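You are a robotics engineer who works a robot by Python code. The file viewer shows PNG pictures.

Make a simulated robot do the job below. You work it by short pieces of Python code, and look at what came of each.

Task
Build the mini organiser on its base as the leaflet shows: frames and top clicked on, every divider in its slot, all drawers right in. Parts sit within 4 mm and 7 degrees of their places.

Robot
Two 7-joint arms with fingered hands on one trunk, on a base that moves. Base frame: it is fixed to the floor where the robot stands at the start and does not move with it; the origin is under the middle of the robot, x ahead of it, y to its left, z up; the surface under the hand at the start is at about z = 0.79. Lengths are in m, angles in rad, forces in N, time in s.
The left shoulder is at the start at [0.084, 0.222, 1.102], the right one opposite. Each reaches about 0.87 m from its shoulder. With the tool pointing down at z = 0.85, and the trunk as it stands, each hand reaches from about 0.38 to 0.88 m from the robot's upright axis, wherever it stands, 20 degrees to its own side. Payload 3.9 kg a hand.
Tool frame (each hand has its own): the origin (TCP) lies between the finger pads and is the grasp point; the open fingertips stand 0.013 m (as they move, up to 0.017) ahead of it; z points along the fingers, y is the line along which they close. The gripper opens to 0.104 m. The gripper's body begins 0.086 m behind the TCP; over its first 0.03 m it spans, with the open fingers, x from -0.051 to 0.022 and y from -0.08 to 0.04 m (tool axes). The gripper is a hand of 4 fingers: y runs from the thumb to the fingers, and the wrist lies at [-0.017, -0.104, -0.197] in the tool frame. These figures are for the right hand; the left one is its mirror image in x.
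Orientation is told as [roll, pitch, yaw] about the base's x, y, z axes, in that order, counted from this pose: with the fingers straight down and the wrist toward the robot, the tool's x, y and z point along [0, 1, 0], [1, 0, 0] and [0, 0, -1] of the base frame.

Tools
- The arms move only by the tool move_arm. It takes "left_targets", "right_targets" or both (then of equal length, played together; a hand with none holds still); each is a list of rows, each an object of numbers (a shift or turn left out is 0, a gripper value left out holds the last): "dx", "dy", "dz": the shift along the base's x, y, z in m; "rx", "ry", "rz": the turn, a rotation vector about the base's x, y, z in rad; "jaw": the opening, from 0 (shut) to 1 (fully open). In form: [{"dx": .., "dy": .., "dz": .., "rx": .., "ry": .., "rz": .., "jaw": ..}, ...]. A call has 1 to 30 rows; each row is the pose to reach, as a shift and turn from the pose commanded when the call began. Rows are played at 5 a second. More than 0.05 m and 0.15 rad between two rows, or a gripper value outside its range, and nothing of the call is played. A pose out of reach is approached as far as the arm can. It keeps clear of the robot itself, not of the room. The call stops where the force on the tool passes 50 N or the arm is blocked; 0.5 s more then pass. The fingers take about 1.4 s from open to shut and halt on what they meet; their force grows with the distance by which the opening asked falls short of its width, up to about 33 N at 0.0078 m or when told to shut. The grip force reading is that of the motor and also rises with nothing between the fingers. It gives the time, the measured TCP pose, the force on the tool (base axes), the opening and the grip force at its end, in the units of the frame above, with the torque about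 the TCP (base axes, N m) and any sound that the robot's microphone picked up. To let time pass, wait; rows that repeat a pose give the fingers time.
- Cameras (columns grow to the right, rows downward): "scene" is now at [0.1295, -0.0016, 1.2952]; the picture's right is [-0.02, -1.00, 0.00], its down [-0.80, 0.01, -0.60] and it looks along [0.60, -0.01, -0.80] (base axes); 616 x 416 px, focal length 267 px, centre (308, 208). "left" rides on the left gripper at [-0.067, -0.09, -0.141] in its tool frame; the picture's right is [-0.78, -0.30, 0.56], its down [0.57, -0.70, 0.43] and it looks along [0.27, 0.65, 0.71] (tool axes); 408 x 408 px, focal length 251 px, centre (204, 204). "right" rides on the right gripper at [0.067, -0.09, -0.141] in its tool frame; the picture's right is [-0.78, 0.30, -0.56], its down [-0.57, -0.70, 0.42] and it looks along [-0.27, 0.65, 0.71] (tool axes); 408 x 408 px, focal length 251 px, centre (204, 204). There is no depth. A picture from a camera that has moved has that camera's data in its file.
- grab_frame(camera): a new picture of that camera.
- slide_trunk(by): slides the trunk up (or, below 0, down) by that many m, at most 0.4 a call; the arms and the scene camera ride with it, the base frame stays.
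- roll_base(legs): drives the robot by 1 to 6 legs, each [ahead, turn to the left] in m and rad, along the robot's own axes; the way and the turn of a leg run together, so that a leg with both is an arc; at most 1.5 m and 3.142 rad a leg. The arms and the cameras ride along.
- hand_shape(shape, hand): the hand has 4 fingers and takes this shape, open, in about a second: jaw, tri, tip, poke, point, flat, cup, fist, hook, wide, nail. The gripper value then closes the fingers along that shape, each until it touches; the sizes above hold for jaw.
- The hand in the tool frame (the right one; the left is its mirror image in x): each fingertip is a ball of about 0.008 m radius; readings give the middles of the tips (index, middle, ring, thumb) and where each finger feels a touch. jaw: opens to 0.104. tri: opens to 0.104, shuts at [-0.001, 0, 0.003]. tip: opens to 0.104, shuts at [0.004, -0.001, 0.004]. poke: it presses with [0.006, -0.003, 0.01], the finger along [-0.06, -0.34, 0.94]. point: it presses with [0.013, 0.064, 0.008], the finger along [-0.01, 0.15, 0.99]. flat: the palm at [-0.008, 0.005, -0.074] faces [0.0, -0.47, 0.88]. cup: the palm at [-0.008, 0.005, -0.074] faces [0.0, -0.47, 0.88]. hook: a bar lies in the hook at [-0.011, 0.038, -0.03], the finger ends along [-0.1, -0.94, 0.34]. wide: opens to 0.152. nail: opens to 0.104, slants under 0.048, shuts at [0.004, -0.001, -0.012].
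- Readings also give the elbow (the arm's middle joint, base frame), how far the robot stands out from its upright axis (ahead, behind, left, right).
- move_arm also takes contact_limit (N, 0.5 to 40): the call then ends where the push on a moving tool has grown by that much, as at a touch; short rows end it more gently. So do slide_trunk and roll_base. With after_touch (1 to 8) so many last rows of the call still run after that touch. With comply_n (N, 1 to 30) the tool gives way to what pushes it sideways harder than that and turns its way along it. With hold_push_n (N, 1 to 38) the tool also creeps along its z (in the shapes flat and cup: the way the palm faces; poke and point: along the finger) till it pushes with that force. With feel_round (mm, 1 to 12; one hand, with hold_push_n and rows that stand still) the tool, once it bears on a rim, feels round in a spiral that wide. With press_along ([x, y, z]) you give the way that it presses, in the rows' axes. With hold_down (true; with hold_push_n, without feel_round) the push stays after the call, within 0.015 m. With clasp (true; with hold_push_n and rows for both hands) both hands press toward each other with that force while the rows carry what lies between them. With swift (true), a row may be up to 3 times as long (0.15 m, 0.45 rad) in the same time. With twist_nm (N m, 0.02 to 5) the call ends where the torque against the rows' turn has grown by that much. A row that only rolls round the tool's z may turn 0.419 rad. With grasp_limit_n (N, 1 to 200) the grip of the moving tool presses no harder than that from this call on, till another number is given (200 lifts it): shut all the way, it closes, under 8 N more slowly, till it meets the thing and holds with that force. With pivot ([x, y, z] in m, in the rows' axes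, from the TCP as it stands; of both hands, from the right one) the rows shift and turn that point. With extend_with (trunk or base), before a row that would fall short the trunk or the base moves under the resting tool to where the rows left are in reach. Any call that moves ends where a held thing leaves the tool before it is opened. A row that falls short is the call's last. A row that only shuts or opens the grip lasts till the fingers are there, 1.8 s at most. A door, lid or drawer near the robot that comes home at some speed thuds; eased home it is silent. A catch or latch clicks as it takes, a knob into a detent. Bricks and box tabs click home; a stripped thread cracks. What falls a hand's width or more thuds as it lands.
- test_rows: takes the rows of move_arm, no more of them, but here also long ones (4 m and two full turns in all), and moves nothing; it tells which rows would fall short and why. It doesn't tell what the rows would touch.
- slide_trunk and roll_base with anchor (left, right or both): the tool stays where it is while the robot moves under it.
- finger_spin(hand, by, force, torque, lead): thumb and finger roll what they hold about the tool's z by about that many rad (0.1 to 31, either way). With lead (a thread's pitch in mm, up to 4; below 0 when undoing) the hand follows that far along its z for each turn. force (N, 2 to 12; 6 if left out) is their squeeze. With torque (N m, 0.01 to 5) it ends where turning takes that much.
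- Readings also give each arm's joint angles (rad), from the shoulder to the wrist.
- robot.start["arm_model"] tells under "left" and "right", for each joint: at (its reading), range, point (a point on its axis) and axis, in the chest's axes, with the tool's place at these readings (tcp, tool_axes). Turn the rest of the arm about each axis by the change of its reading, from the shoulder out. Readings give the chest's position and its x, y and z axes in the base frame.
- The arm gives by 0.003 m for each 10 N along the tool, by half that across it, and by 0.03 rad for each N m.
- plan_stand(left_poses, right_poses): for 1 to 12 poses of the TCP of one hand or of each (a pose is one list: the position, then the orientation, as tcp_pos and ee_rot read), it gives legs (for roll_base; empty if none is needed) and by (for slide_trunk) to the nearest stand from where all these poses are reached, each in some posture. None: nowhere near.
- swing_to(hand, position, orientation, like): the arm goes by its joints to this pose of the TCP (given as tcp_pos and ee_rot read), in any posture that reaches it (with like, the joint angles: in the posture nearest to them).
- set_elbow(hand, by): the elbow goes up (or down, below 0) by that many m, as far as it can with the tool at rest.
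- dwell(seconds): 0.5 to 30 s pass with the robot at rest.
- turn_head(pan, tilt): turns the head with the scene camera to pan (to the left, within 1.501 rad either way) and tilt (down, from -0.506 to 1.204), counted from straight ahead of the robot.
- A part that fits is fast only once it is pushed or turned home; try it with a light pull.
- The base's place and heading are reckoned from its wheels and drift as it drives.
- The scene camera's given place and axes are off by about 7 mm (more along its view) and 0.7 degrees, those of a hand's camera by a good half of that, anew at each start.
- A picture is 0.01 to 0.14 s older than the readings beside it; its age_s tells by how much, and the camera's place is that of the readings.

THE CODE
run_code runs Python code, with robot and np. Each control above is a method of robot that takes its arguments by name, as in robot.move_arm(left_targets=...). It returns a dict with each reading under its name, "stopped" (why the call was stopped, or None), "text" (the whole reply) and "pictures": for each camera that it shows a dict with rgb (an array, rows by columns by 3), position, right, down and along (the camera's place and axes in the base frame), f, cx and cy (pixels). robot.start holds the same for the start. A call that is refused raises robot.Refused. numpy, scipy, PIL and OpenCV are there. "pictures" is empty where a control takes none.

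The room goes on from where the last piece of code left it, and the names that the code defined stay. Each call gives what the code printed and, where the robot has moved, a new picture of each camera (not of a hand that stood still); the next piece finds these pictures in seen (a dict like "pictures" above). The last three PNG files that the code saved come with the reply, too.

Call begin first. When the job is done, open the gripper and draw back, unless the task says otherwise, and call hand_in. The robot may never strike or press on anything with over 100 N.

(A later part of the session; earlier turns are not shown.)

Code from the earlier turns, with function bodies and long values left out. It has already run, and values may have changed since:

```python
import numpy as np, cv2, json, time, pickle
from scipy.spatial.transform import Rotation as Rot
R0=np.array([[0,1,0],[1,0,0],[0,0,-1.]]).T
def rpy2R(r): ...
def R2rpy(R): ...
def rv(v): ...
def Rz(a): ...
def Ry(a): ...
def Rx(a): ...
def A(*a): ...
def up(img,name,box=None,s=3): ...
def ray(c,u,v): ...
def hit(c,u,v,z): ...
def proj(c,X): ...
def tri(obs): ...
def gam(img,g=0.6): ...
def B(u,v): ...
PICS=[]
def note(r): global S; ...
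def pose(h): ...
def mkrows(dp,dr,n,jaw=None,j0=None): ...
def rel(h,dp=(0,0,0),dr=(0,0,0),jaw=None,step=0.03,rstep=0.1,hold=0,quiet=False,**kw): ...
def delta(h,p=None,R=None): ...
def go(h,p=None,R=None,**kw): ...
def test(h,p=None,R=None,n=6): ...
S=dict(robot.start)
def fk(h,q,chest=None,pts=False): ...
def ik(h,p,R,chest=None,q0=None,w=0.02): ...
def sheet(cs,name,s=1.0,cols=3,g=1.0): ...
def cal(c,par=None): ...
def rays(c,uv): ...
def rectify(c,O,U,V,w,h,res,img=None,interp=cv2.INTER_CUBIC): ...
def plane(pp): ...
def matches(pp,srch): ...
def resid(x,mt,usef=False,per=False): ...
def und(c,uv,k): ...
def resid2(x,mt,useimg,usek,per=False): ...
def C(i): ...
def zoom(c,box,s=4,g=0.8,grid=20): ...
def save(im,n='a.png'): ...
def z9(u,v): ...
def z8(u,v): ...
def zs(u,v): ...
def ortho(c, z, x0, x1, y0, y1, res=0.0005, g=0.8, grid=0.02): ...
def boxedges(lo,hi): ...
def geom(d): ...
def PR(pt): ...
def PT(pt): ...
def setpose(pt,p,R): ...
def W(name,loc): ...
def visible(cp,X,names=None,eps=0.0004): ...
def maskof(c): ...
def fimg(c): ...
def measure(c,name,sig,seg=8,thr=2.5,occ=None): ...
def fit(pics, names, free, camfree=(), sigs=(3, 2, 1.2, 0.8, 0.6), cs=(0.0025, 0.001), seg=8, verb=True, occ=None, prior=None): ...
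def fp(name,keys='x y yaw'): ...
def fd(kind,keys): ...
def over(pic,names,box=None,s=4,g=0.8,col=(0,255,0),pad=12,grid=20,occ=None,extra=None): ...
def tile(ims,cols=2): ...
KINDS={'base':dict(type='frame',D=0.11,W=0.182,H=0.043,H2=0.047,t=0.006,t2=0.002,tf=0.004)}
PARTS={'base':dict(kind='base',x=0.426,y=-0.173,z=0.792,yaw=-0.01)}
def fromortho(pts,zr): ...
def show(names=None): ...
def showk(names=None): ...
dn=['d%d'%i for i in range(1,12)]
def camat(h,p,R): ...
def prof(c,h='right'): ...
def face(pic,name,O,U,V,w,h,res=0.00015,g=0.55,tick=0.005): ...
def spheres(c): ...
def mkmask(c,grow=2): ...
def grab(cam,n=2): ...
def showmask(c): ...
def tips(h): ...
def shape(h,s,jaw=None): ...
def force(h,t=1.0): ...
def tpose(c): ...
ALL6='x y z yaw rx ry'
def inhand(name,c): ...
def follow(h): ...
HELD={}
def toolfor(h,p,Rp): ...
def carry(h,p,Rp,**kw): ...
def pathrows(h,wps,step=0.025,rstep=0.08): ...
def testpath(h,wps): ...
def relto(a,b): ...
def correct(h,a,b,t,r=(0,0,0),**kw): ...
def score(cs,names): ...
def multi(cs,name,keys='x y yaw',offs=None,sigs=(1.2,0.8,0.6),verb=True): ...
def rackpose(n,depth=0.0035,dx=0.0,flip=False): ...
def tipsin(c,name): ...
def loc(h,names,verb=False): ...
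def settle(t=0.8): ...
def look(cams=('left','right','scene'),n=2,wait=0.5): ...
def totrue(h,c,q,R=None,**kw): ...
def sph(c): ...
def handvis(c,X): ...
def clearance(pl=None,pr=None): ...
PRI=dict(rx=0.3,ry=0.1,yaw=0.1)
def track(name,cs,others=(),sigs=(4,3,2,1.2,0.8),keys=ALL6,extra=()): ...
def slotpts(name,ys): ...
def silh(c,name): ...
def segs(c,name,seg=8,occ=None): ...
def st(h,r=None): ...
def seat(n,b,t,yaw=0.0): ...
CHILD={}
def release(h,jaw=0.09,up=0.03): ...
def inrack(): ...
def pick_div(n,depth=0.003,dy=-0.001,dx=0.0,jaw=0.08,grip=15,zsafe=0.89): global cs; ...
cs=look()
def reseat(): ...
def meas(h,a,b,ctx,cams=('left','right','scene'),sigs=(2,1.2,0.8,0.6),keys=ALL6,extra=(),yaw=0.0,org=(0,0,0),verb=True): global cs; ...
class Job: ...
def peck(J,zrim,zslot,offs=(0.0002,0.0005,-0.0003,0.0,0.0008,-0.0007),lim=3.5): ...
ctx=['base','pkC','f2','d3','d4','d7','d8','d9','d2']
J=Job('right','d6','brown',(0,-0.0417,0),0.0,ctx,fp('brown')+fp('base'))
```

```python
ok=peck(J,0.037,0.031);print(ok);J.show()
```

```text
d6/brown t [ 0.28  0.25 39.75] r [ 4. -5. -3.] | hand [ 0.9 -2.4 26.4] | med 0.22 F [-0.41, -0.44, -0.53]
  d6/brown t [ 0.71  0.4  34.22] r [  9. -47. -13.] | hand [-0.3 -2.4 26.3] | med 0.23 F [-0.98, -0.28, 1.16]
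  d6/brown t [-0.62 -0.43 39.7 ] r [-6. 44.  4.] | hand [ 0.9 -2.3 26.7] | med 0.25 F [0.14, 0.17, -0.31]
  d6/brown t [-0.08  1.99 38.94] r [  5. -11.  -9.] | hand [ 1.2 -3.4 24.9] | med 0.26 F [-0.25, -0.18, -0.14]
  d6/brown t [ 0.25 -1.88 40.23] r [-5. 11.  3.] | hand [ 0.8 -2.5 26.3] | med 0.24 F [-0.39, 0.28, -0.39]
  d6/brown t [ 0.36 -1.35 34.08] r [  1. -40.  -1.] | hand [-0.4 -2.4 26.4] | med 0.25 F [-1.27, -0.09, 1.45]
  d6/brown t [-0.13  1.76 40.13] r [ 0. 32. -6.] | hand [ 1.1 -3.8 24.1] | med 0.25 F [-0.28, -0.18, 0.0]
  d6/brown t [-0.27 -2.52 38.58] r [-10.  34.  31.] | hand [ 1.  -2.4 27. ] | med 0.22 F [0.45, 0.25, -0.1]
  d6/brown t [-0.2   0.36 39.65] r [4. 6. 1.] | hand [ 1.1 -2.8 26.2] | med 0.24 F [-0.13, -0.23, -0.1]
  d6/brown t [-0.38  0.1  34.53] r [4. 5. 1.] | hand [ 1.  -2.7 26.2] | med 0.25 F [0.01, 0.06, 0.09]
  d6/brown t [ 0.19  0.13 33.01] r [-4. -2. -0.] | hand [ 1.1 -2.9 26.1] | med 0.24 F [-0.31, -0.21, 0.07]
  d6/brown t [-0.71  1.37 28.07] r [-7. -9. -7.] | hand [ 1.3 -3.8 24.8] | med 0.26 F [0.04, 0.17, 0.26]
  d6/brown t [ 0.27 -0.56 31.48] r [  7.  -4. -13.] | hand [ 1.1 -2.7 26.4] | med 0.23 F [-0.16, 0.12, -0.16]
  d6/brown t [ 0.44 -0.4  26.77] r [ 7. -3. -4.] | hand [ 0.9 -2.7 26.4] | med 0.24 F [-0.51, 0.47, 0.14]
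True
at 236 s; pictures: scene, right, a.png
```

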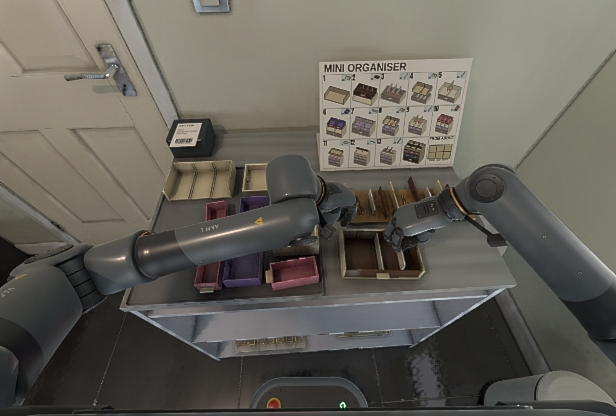

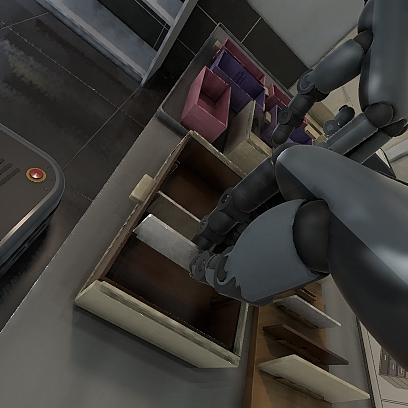

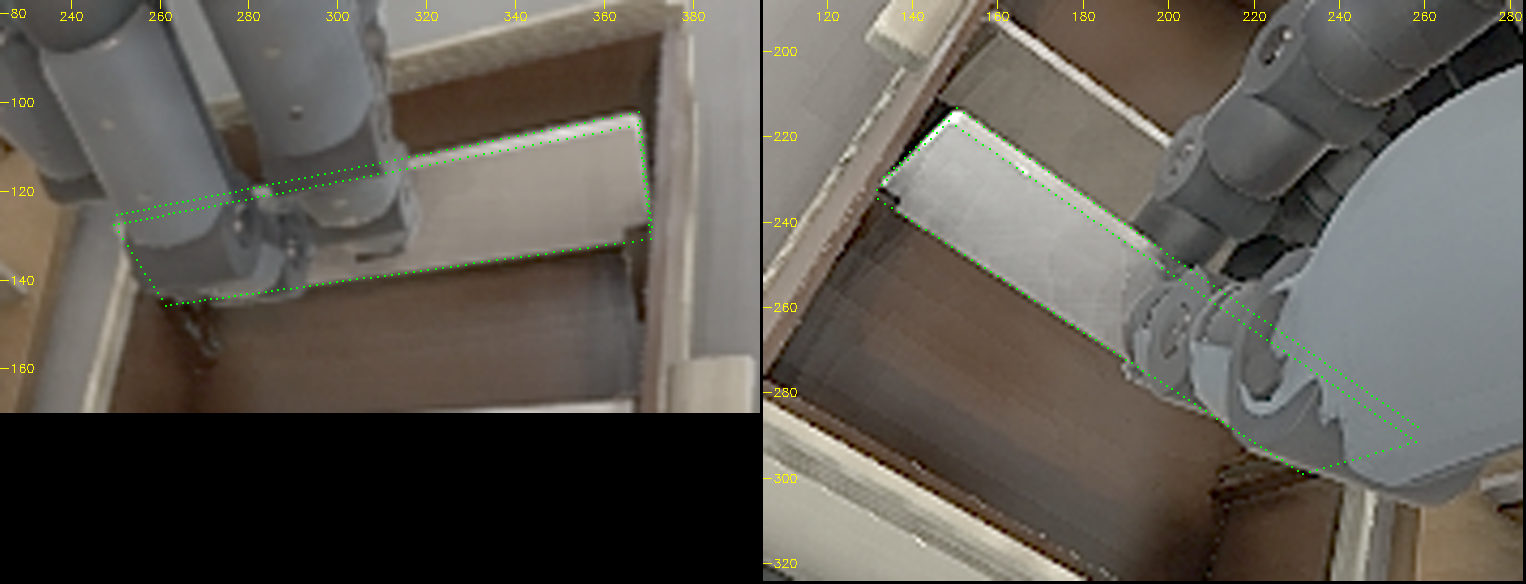

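```python
def home(J,zf,lim=6):
    r=rel(J.h,(0,0,zf-J.t[2]-0.005),contact_limit=lim,step=0.002);t,rr=J.m();return abs(t[2]-zf)<0.0015 and r['stopped']
def locmulti(c,names,d=0.0016):
    out=[]
    for o in [(0,0),(d,0),(-d,0),(0,d),(0,-d)]:
        c['dpar']=A(0,0,0,o[0],o[1],0,0)
        fit([c],names,[],camfree=[c['id']],sigs=(1.3,0.8,0.6),verb=False)
        out.append((score([c],names)-0.5*np.sum((c['dpar'][:6]/[.0025,.0025,.0025,.001,.001,.001])**2),c['dpar'].copy()))
    out.sort(key=lambda a:-a[0]);c['dpar']=out[0][1]
    return [round(o[0]) for o in out]
def meas(h,a,b,ctx,cams=('left','right','scene'),sigs=(2,1.2,0.8,0.6),keys=ALL6,extra=(),yaw=0.0,org=(0,0,0),verb=True):
    global cs
    cs=look(cams);follow(h)
    own=[c for c in cs if c['cam']==h][0];cf=[c['id'] for c in cs if c['cam']!='scene']
    for c in cs:
        if c['cam']!='scene': locmulti(c,[b]+list(ctx))
    if len(extra): fit(cs,[b]+list(ctx),list(extra),camfree=cf,sigs=(1.0,0.7,0.6),verb=False,prior=dict(x=0.001,y=0.001,yaw=0.01));reseat()
    name,t,Rr=HELD[h];p,R=tpose(own);setpose(PARTS[name],p+R@t,R@Rr)
    Ms,r=fit(cs,[a],fp(a,keys),sigs=sigs,prior=PRI,verb=False)
    pt=PARTS[a];p,R=tpose(own);HELD[h]=(a,R.T@(PT(pt)-p),R.T@PR(pt))
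    Rb_=PR(PARTS[b])@Rz(yaw);t=Rb_.T@(PT(pt)-W(b,org));rr=Rot.from_matrix(Rb_.T@PR(pt)).as_rotvec()
    if verb: print('  %s/%s t'%(a,b),(t*1000).round(2),'r',(rr*1000).round(0),'| hand',(HELD[h][1]*1000).round(1),'| med %.2f'%np.median(np.abs(r)),'F',S.get(h+'_mean force'))
    return t,rr
t0=time.time()
if home(J,0.003):
    print(time.time()-t0)
    release('right');seat('d6','brown',(0,-0.0417,0.003))
    print(pick_div('d11',dy=0))
    cs=look();follow('right')
    save(tile([over(c,['d10','d11'],s=620,g=0.6,pad=30) for c in cs[1:]],3))
```

```text
right p [ 0.4286 -0.2134  0.8283] rpy [-0.012, -0.051, 1.55] F [0.6, -0.5, 1.7] gap 0.0 gf 15.0 el [ 0.11 -0.44  1.01] stop stopped in row 15 (right hand): the force on the tool changed by as much as
  d6/brown t [ 0.24 -0.31  2.55] r [-1. 10.  3.] | hand [ 0.9 -2.5 26.8] | med 0.07 F [-0.64, -0.14, 1.39]
22.181204080581665
segs 195 / 196 med |r| 0.22 rx=14.5(9.9)
right p [ 0.5928 -0.4365  0.8284] rpy [0.001, -0.002, 1.61] F [0.2, -0.1, 0.6] gap 0.0098 gf 0.0 el [ 0.31 -0.37  1.11] stop None
  tips [[0.0067, 0.0061, 0.0041], [-0.0106, 0.0062, 0.0028], [-0.0308, -0.0069, -0.0569], [-0.0004, -0.0078, 0.0017]] [('right_touch', [[0.0066, 0.0008, 0.0043], [-0.0107, 0.001, 0.0029], None, [0.0002, -0.0022, 0.0021]])]
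  in hand [-0.3 -1.2 26. ] [   13.   -12. -1578.]
right p [ 0.5928 -0.4358  0.845 ] rpy [0.001, -0.002, 1.61] F [0.5, -0.2, -0.3] gap 0.0001 gf 15.2 el [ 0.3  -0.39  1.1 ] stop None
True
at 255 s; pictures: scene, right, a.png
```

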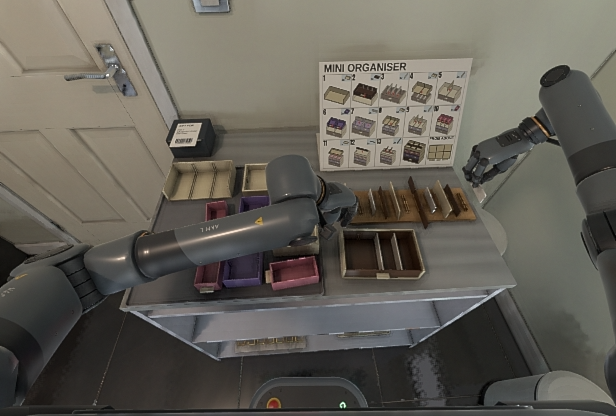

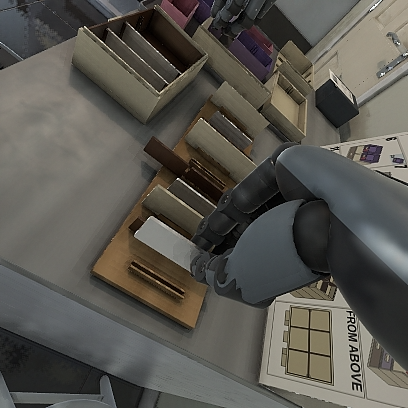

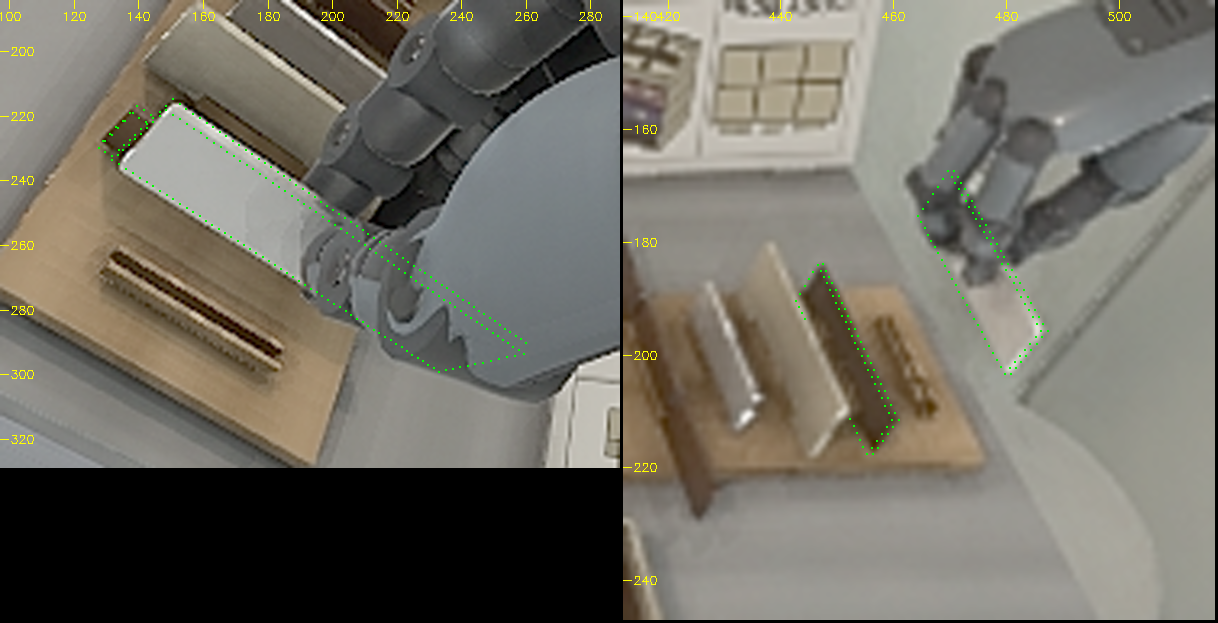

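```python
_geom0=geom if '_geom0' not in globals() else _geom0
_GC={}
def geom(d):
    k=tuple(sorted((a,b if not isinstance(b,list) else tuple(b)) for a,b in d.items()))
    if k not in _GC:
        if len(_GC)>5000: _GC.clear()
        _GC[k]=_geom0(d)
    return _GC[k]
import math
_RC={}
def PR(pt):
    k=(pt['yaw'],pt.get('rx',0),pt.get('ry',0))
    if k not in _RC:
        if len(_RC)>20000: _RC.clear()
        _RC[k]=Rz(k[0])@rv([k[1],k[2],0])
    return _RC[k]
def visible(cp,X,names=None,eps=0.0004):
    vis=np.ones(len(X),bool)
    if len(X)==0: return vis
    Dw=X-cp;L=np.linalg.norm(Dw,axis=1);Dn=Dw/L[:,None]
    for n,pt in PARTS.items():
        if (names is not None and n not in names) or pt.get('hide'): continue
        Bx=geom(KINDS[pt['kind']])[1];R=PR(pt);t=PT(pt)
        lo_=Bx[:,0].min(0);hi_=Bx[:,1].max(0);cen=t+R@((lo_+hi_)/2)-cp;rad=np.linalg.norm(hi_-lo_)/2
        tt=Dn@cen;m=vis&(cen@cen-tt**2<rad**2)&(tt-rad<L)
        if not m.any(): continue
        o=(cp-t)@R;D=Dw[m]@R;D=1/np.where(np.abs(D)<1e-9,1e-9,D)
        t1=(Bx[:,0]+eps-o)[None]*D[:,None];t2=(Bx[:,1]-eps-o)[None]*D[:,None]
        tn=np.minimum(t1,t2).max(2);tf=np.maximum(t1,t2).min(2)
        vis[m]=~((tn<tf)&(tn<1)&(tf>0)).any(1)
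    return vis
def segs(c,name,seg=8,occ=None):
    pt=PARTS[name];kd=KINDS[pt['kind']];E=W(name,geom(kd)[0]);out=[];r=c.get('raw',c)
    key=(name,seg,tuple(np.round([pt['x']/0.003,pt['y']/0.003,pt['z']/0.003,pt['yaw']/0.03,pt.get('rx',0)/0.05,pt.get('ry',0)/0.05]).tolist()),len(E))
    cache=r.setdefault('segc',{})
    if key in cache: return cache[key],E
    plate=kd['type']=='plate'
    if plate: seg=min(seg,6);keep=silh(c,name)
    dep=((E-c['position'])@c['along']).min(1);uv=proj(c,E);Ls=np.linalg.norm(uv[:,0]-uv[:,1],axis=1)
    for k in range(len(E)):
        if k in pt.get('skip',()) or dep[k]<0.02 or Ls[k]<7 or Ls[k]>3000 or (plate and k<12 and k not in keep): continue
        n=max(1,int((Ls[k]-4)/seg));m=2/Ls[k];t=m+(1-2*m)*np.arange(n+1)/n
        out.append(np.c_[np.full(n,k),t[:-1],t[1:]])
    if not out: return np.zeros((0,3)),E
    out=np.vstack(out);M=maskof(c)
    for j in(1,2):
        k=out[:,0].astype(int);X=E[k,0]+(E[k,1]-E[k,0])*out[:,j:j+1];uv=proj(c,X)
        ins=(uv[:,0]>3)&(uv[:,1]>3)&(uv[:,0]<M.shape[1]-3)&(uv[:,1]<M.shape[0]-3)
        ins[ins]=visible(c['position'],X[ins],occ)
        if 'left_tips' in c:
            if ins.any(): ins[ins]=handvis(c,X[ins])
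        else: ins[ins]=M[uv[ins,1].astype(int),uv[ins,0].astype(int)]>0
        out=out[ins]
    cache[key]=out
    return out,E
def peck(J,zrim,zslot,offs=(0.0001,0.0004,-0.0003,0.0,0.0008,-0.0007),lim=3.5,x0=-0.0003):
    if zrim is not None:
        for i in range(6):
            for k in range(3):
                J.to((x0,0,zrim+0.002));t,r=J.m()
                if abs(t[0]-x0)<0.0005 and abs(t[1])<0.001 and np.abs(r).max()<0.015: break
            res=rel(J.h,(0,0,min(zrim-0.003,zslot+0.003)-t[2]),contact_limit=2.5,step=0.001,quiet=True);t,r=J.m()
            if t[2]+0.05*abs(r[1])<zrim-0.001 and abs(r[1])<0.025: break
            rel(J.h,(0,0,zrim+0.002-t[2]),quiet=True);J.m()
        else: print('rim not passed');return False
    for off in offs:
        J.to((x0/2,off,zslot+0.0025));t,r=J.m()
        res=rel(J.h,(0,0,zslot-0.005-t[2]),contact_limit=lim,step=0.001,quiet=True);t,r=J.m()
        if t[2]+0.05*abs(r[1])<zslot-0.002 and abs(t[1])<0.0012: return True
        if np.abs(r).max()>0.1: print('turned in the grip');return False
        if np.abs(r).max()>0.02: rel(J.h,(0,0,zslot+0.002-t[2]),quiet=True);J.m()
    return False
ctx=['base','pkC','f2','d3','d4','d7','d8','d9','d2','d6']
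J=Job('right','d11','brown',(0,0.0417,0),0.0,ctx,fp('brown')+fp('base'))
go('left',A(0.465,0.01,0.885),rpy2R([0,0,-0.9]),quiet=True)
J.carry((0,0,0.075),step=0.03)
t0=time.time()
J.carry((0,0,0.058));J.m(sigs=(3,2,1.2,0.8,0.6));print(time.time()-t0);J.to((0,0,0.046));J.m()
ok=peck(J,0.037,0.031); print(ok, time.time()-t0); J.show()
```

```text
right p [ 0.4294 -0.1305  0.8995] rpy [0.002, 0.018, 1.564] F [0.8, -0.1, -0.3] gap 0.0004 gf 14.2 el [ 0.16 -0.43  1.01] stop None
right p [ 0.4295 -0.1298  0.8793] rpy [-0.005, 0.021, 1.557] F [0.4, -0.6, -0.1] gap 0.0004 gf 15.1 el [ 0.16 -0.43  1.01] stop None
  d11/brown t [ 1.77 -1.6  56.97] r [-93. -21.  10.] | hand [-1.4 -3.6 25.4] | med 0.08 F [0.38, 0.29, -0.08]
9.079060554504395
  d11/brown t [-1.26 -0.1  45.54] r [6. 7. 6.] | hand [-1.3 -3.7 25.3] | med 0.05 F [0.16, 0.11, -0.2]
  d11/brown t [-0.21 -0.34 38.99] r [ 0. -8. -6.] | hand [-1.4 -3.7 25.3] | med 0.08 F [0.02, 0.12, -0.02]
  d11/brown t [-0.33 -0.34 34.87] r [ 2. -8. -3.] | hand [-1.4 -3.8 25. ] | med 0.09 F [0.02, 0.04, -0.28]
  d11/brown t [-0.43 -0.84 33.23] r [-6.  0. -3.] | hand [-1.4 -3.8 25.1] | med 0.07 F [0.03, 0.06, 0.1]
  d11/brown t [ 0.32  0.36 26.01] r [-2. -1. -1.] | hand [-1.5 -3.4 25.4] | med 0.07 F [-0.81, 0.45, 0.07]
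True 54.17276430130005
at 268 s; pictures: scene, right, left, a.png
```

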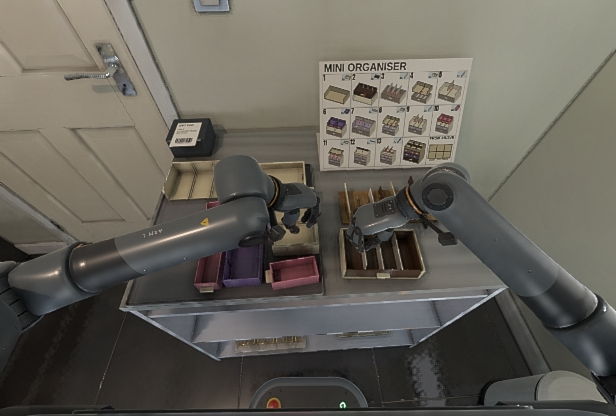

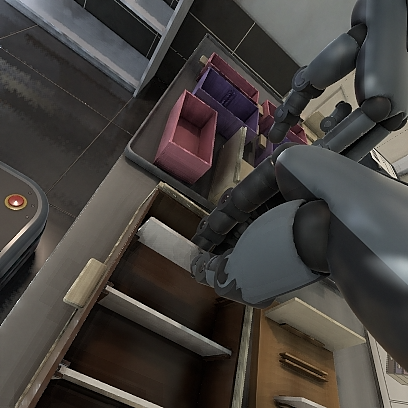

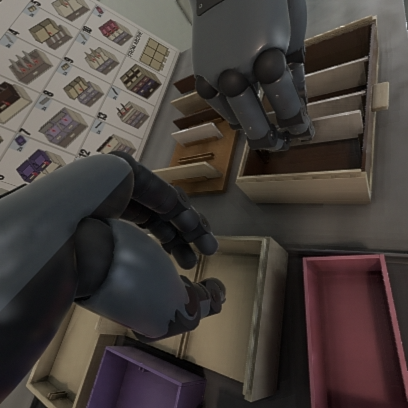

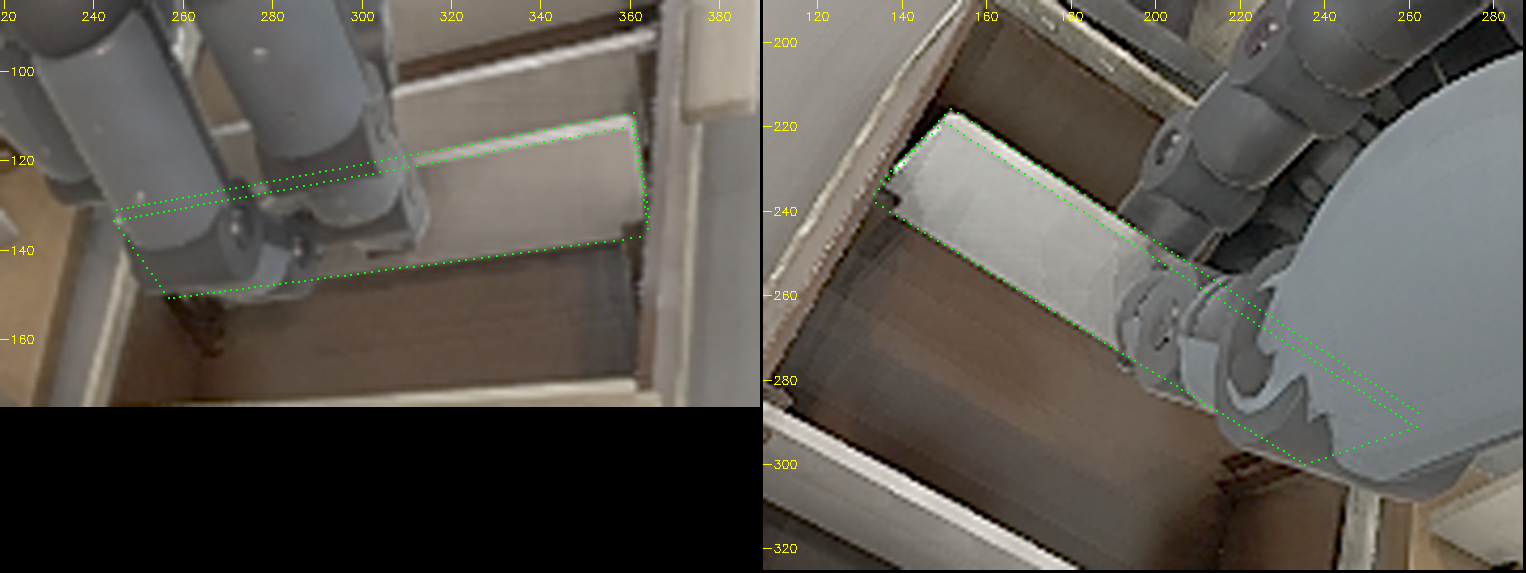

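```python
if home(J,0.003):
    release('right');seat('d11','brown',(0,0.0417,0.003))
    rel('right',(0,0,0.04),quiet=True)
    go('right',A(0.56,-0.30,0.92),rpy2R([0,0,1.3]),quiet=True)
    shape('left','tri',0.17)
    L=[]
    for p,o in [((0.60,0.06,0.90),(0,0,-1.2)),((0.56,-0.02,0.89),(0,0,-1.5))]:
        go('left',A(*p),rpy2R(o),quiet=True);L+=look(['left'])
    L+=look(['right','scene'])
    for k in('f2','f3'): KINDS[k].update(D=0.1104,W=0.1814,H=0.0425,H2=0.047,t=0.005,tf=0.0075,zf=0.0045)
    PARTS['f2'].update(z=0.7947);PARTS['f3'].update(z=0.7947)
    old=[PICS[i] for i in(9,11,12,22,23,26)]
    for c in old: c.pop('segc',None)
    fit(L,['f2','base','pkC','puA','puB','top','d3','d4'],fp('f2')+fd('f2','H H2 tf zf'),camfree=[c['id'] for c in L[:3]],sigs=(2,1.2,0.8,0.6))
    save(tile([over(c,['f2'],s=620,g=0.7) for c in L[:3]],3))
    save(tile([zoom(L[2],(0,60,200,260),4,0.6),zoom(L[0],(180,60,408,288),4,0.7)]),'b.png')
```

```text
right p [ 0.4289 -0.129   0.8256] rpy [0.015, -0.064, 1.539] F [0.2, -0.6, 2.9] gap 0.0004 gf 14.9 el [ 0.14 -0.42  0.99] stop stopped in row 15 (right hand): the force on the tool changed by as much as
  d11/brown t [-0.11  0.4   3.22] r [-14.  -7.  -5.] | hand [-1.5 -3.5 24.9] | med 0.06 F [0.27, -0.27, 2.07]
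segs 1183 / 1210 med |r| 0.24 x=525.5(0.1) y=30.6(0.1) yaw=-1511.6(1.3) H=45.2(0.2) H2=49.0(0.2) tf=6.9(0.3) zf=5.6(1.6)
at 285 s; pictures: scene, right, left, a.png, b.png
```

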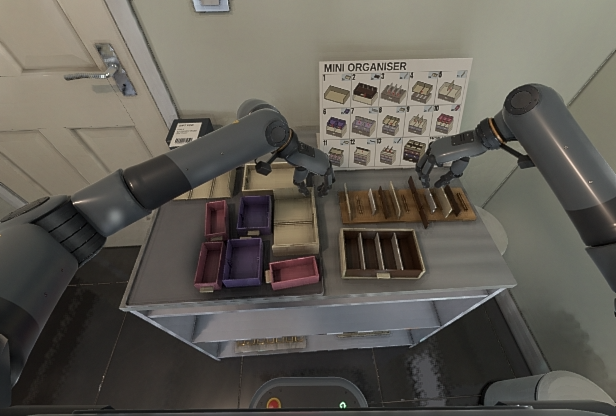

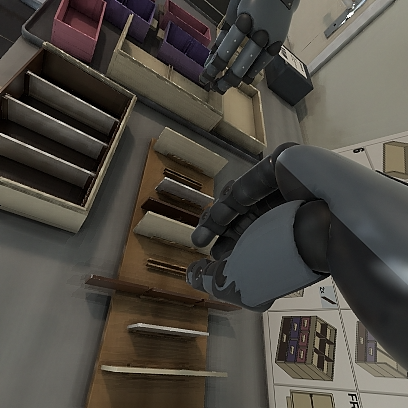

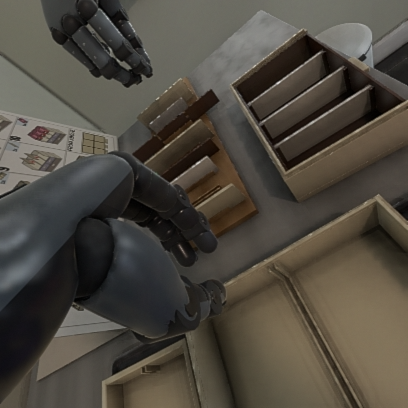

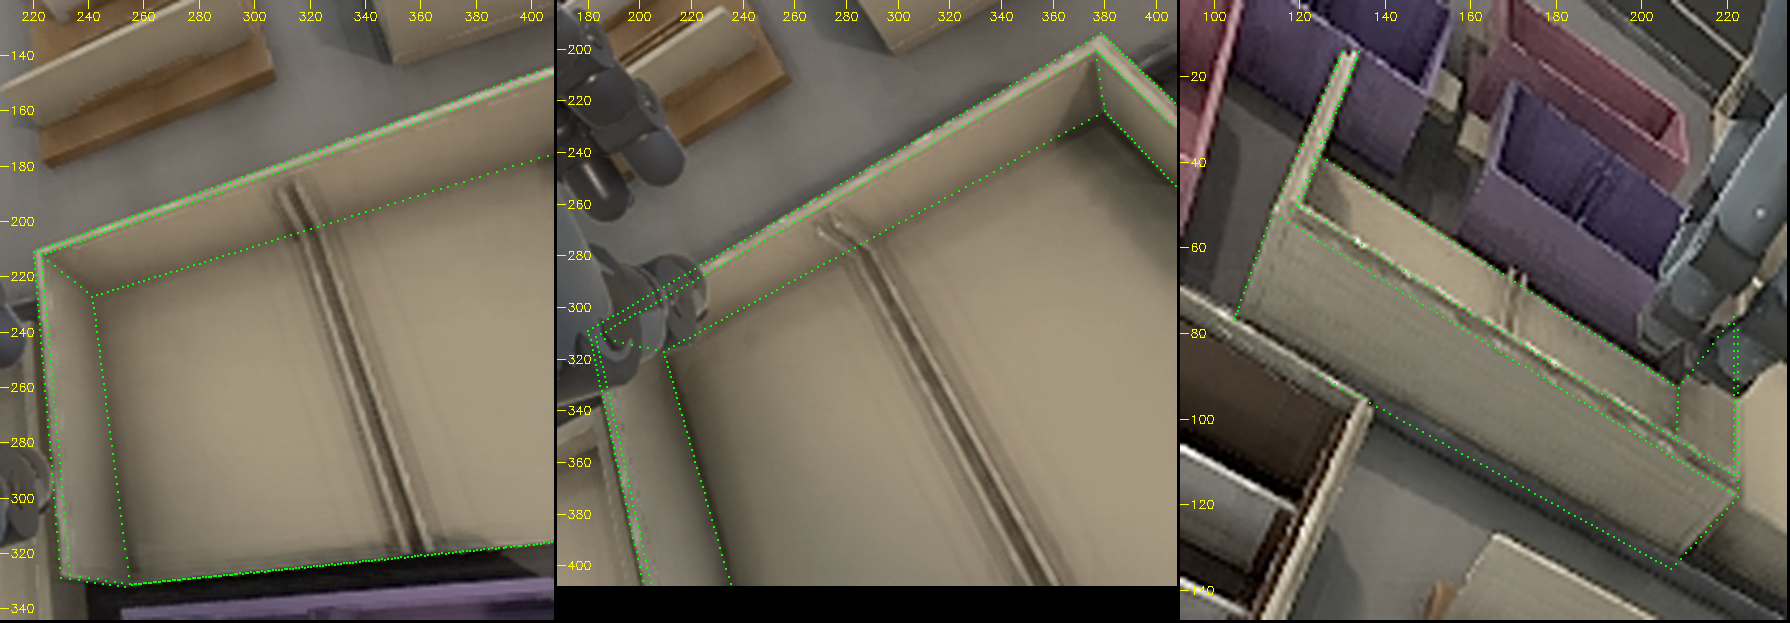

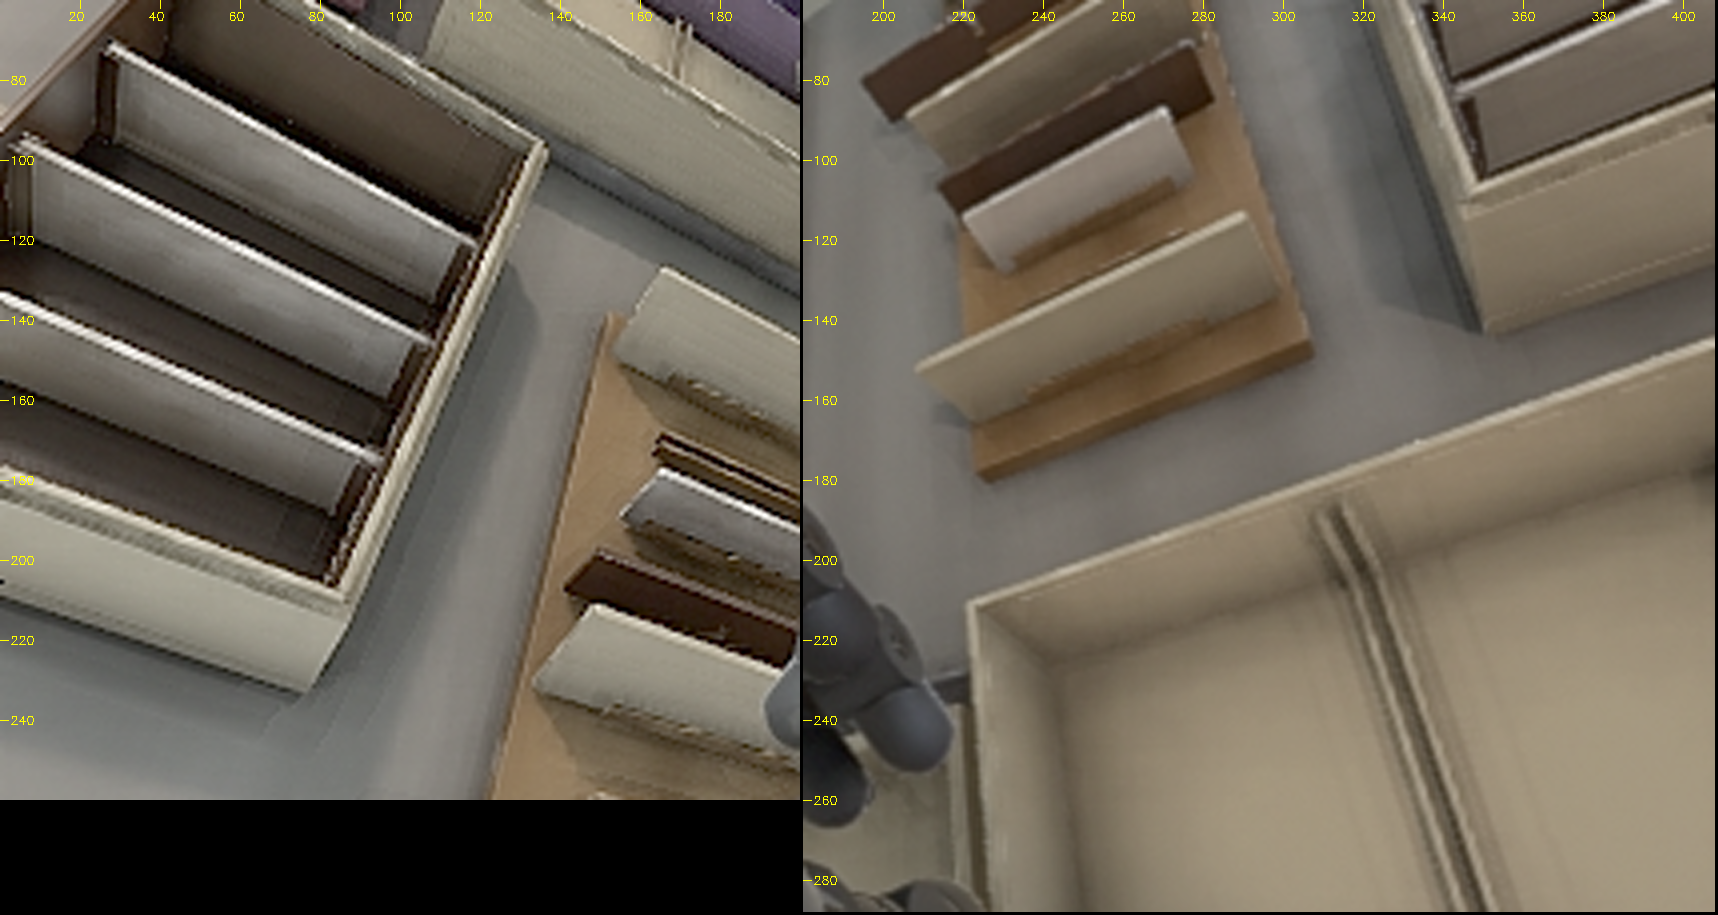

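```python
for k in('f2','f3'): KINDS[k].update(H=0.045,H2=0.049,tf=0.007,zf=0.004)
def grasp_wall(h,name,loc,Rloc,ctx,jaw=0.17,grip=200,hover=0.03):
    Rg=PR(PARTS[name])@Rloc@R0;q=W(name,loc)-Rg@A(0,0,0.0035)   # loc = middle between the tip balls
    go(h,q+A(0,0,hover+0.015),Rg,jaw=jaw,quiet=True)
    go(h,q+A(0,0,hover),Rg,quiet=True)
    c=look([h])[0];locmulti(c,[name]+ctx)
    fit([c],[name]+ctx,fp(name),camfree=[c['id']],sigs=(1.2,0.8,0.6),prior=dict(x=0.001,y=0.001,yaw=0.01))
    Rg=PR(PARTS[name])@Rloc@R0;q=W(name,loc)-Rg@A(0,0,0.0035)
    totrue(h,c,q+A(0,0,hover-0.005),Rg)
    r=rel(h,(0,0,-(hover-0.005)),step=0.003,contact_limit=3)
    if r['stopped']: return False
    c=look([h])[0];locmulti(c,[name]+ctx);tipsin(c,name);inhand(name,c)
    r=rel(h,jaw=0,hold=2,grasp_limit_n=grip);tips(h)
    return True
ctxL=['base','pkC','puA','puB','top','d3','d4','d7','brown']
if grasp_wall('left','f2',(0.0527,-0.0135,0.035),Ry(0.2),ctxL):
    r=rel('left',(0,0,0.012),step=0.002,contact_limit=6);force('left',1.5)
    meas('left','f2','base',ctxL[1:],sigs=(4,3,2,1.2,0.8));show(['f2'])
    save(tile([over(c,['f2'],s=620,g=0.7) for c in cs],3))
```

```text
segs 432 / 447 med |r| 0.23 x=525.7(0.1) y=30.2(0.2) yaw=-1513.5(2.1)
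left p [ 0.5155 -0.0226  0.8336] rpy [-0.002, 0.194, -1.515] F [0.2, 0.8, -0.2] gap 0.019 gf 0.1 el [0.32 0.33 1.07] stop None
  tips in f2 [[69.1, -20.8, 30.7], [68.6, -2.0, 30.7], [56.7, 16.8, 90.8], [34.7, -13.1, 38.2]]
  in hand [ 13.5 -44.6  47. ] [   5. -195.    0.]
left p [ 0.5157 -0.0229  0.8332] rpy [-0.003, 0.191, -1.516] F [0.3, 0.1, 0.0] gap 0.001 gf 32.9 el [0.32 0.33 1.07] stop None
  tips [[-0.0068, 0.0069, 0.0042], [0.0107, 0.0068, 0.003], [0.0305, -0.0071, -0.0619], [-0.0005, -0.0082, 0.0022]] [('left_touch', [[-0.0082, 0.002, 0.0039], [0.0109, 0.0019, 0.0039], None, [0.0004, -0.0027, 0.0009]])]
left p [ 0.5157 -0.0229  0.8456] rpy [-0.005, 0.192, -1.516] F [0.3, 0.2, -1.7] gap 0.0008 gf 33.4 el [0.33 0.33 1.07] stop None
  dwell left F [-0.1, 0.3, -3.2] T [-0.08, -0.01, 0.01]
  f2/base t [ 90.82 209.25  20.8 ] r [   33.    68. -1466.] | hand [ 11.4 -49.5  43.5] | med 0.26 F [-0.42, -0.39, -1.41]
f2 x=523.5 y=34.3 z=811.2 yaw=-1480.3 rx=-19.3 ry=65.8
at 296 s; pictures: scene, left, a.png
```

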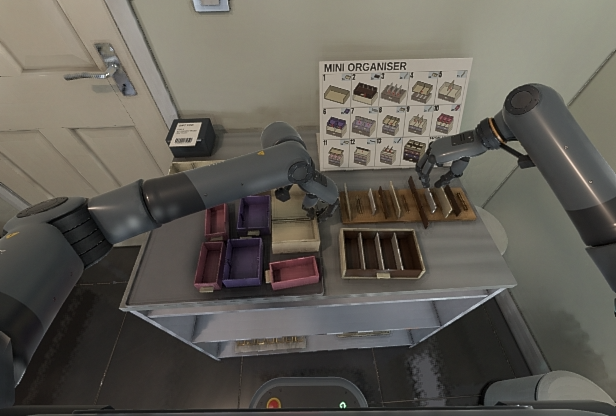

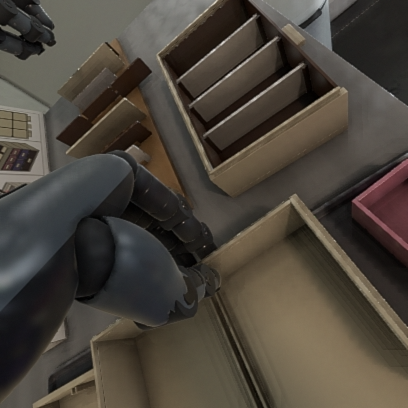

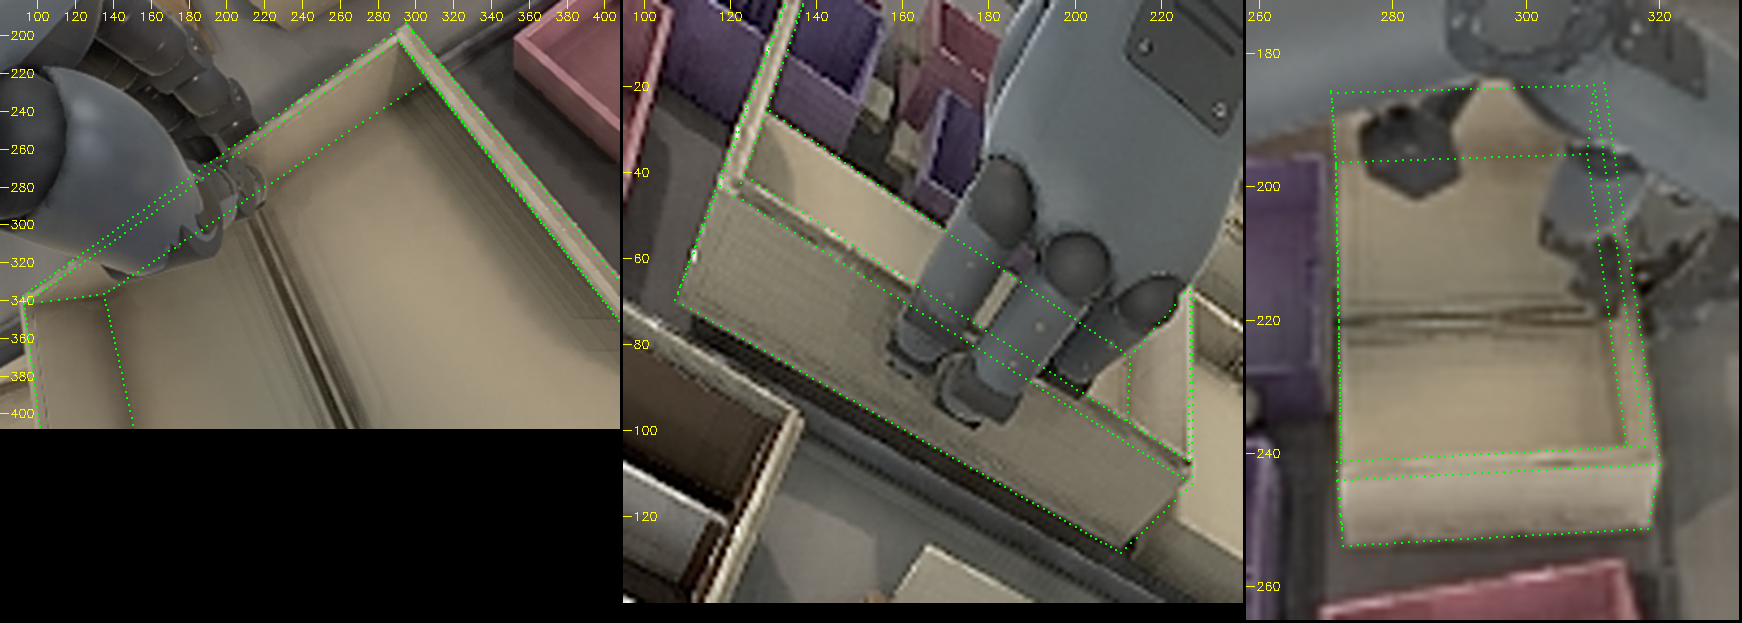

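```python
r=rel('left',(0,-0.004,0.004),step=0.002,contact_limit=4)
r=rel('left',(0,0,0.035),step=0.004,contact_limit=4)
r=rel('left',(0,0,0.04),step=0.01);follow('left')
Rb=PR(PARTS['base'])
wps=[toolfor('left',A(0.50,-0.03,0.89),Rz(-0.9)),toolfor('left',A(0.45,-0.13,0.89),Rz(-0.3)),toolfor('left',W('base',(0,0,0.09)),Rb),toolfor('left',W('base',(0,0,0.045)),Rb)]
testpath('left',wps)
for p,o in [((0.57,-0.36,0.90),(0,0,1.57)),((0.52,-0.36,0.88),(0.3,0,1.4)),((0.50,-0.35,0.87),(0.4,0,1.3))]:
    cc=camat('right',A(*p),rpy2R(o));print(p,o,cc['position'],proj(cc,W('base',[(-0.055,-0.09,0.045),(0.055,-0.09,0.045),(0.055,0.09,0.045),(-0.055,-0.09,0.1)])).round(0).tolist(),clearance(wps[-1],(A(*p),rpy2R(o))),ik('right',A(*p),rpy2R(o))[1:])
```

```text
left p [ 0.5157 -0.0263  0.8497] rpy [-0.006, 0.194, -1.517] F [-0.1, -0.6, -2.3] gap 0.0004 gf 32.9 el [0.33 0.33 1.08] stop None
left p [ 0.5148 -0.0267  0.8836] rpy [-0.005, 0.199, -1.517] F [-0.1, 0.4, -1.2] gap 0.0004 gf 32.4 el [0.33 0.33 1.09] stop None
left p [ 0.5143 -0.0258  0.9228] rpy [-0.004, 0.198, -1.515] F [0.4, 0.3, -1.7] gap 0.0004 gf 32.7 el [0.34 0.33 1.1 ] stop None
9 every row is in reach
(0.57, -0.36, 0.9) (0, 0, 1.57) [ 0.5002 -0.4497  1.0404] [[34.0, 78.0], [133.0, 153.0], [192.0, 87.0], [40.0, 22.0]] 0.11001658129719673 (np.float64(1.9335169283985504e-06), np.float64(2.8108965708533623e-05), np.float64(0.577399861959033))
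(0.52, -0.36, 0.88) (0.3, 0, 1.4) [ 0.48   -0.4441  1.0348] [[66.0, 148.0], [172.0, 183.0], [200.0, 100.0], [59.0, 98.0]] 0.10812335630845735 (np.float64(2.731963622307059e-06), np.float64(3.777985749560957e-05), np.float64(0.5027533512061779))
(0.5, -0.35, 0.87) (0.4, 0, 1.3) [ 0.4668 -0.4339  1.0265] [[72.0, 172.0], [185.0, 193.0], [197.0, 102.0], [59.0, 123.0]] 0.09992360422446961 (np.float64(2.6633288273651966e-06), np.float64(3.6218885073778405e-05), np.float64(0.5098084771562055))
at 300 s; pictures: scene, left
```

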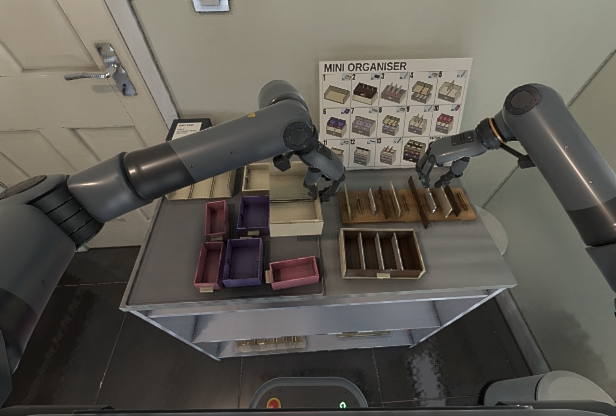

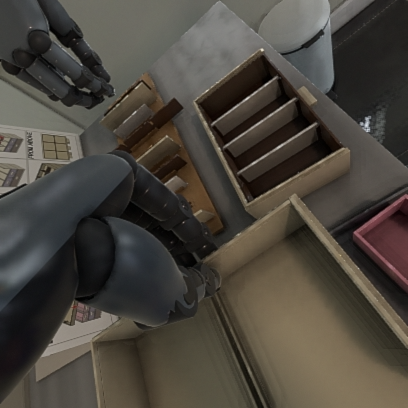

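```python
go('right',A(0.555,-0.365,0.90),rpy2R([0,0,1.45]),quiet=True)
carry('left',A(0.50,-0.03,0.89),Rz(-0.9));carry('left',A(0.45,-0.13,0.89),Rz(-0.3))
ctx=['brown','pkC','puA','puB','d3','d4','d7','d8','d9','d6']
J=Job('left','f2','base',(0,0,0),0.0,ctx,fp('base')+fp('brown'))
J.carry((0,0,0.075));J.m(sigs=(4,3,2,1.2,0.8,0.6))
J.to((0,0,0.060));J.m()
J.show(both=True,n=3,size=620,g=0.7,pad=10)
```

```text
left p [ 0.5235 -0.0816  0.9291] rpy [0.021, 0.121, -0.931] F [0.1, -0.1, -1.5] gap 0.0004 gf 33.1 el [0.34 0.3  1.08] stop None
left p [ 0.4981 -0.1608  0.9269] rpy [0.021, 0.127, -0.331] F [1.0, 0.1, -2.1] gap 0.0006 gf 33.0 el [0.35 0.21 1.07] stop None
left p [ 0.4824 -0.1868  0.9015] rpy [0.013, 0.131, -0.043] F [0.5, 0.1, 0.3] gap 0.0006 gf 32.6 el [0.33 0.17 1.06] stop None
  f2/base t [-1.62  0.67 71.52] r [-16.  12.  45.] | hand [  9.4 -49.4  46.9] | med 0.28 F [0.22, -0.09, -1.13]
  f2/base t [-0.86  0.2  60.25] r [ 3. -1. -3.] | hand [  9.8 -49.6  46.6] | med 0.24 F [0.04, -0.13, -1.69]
at 308 s; pictures: scene, right, left, a.png
```

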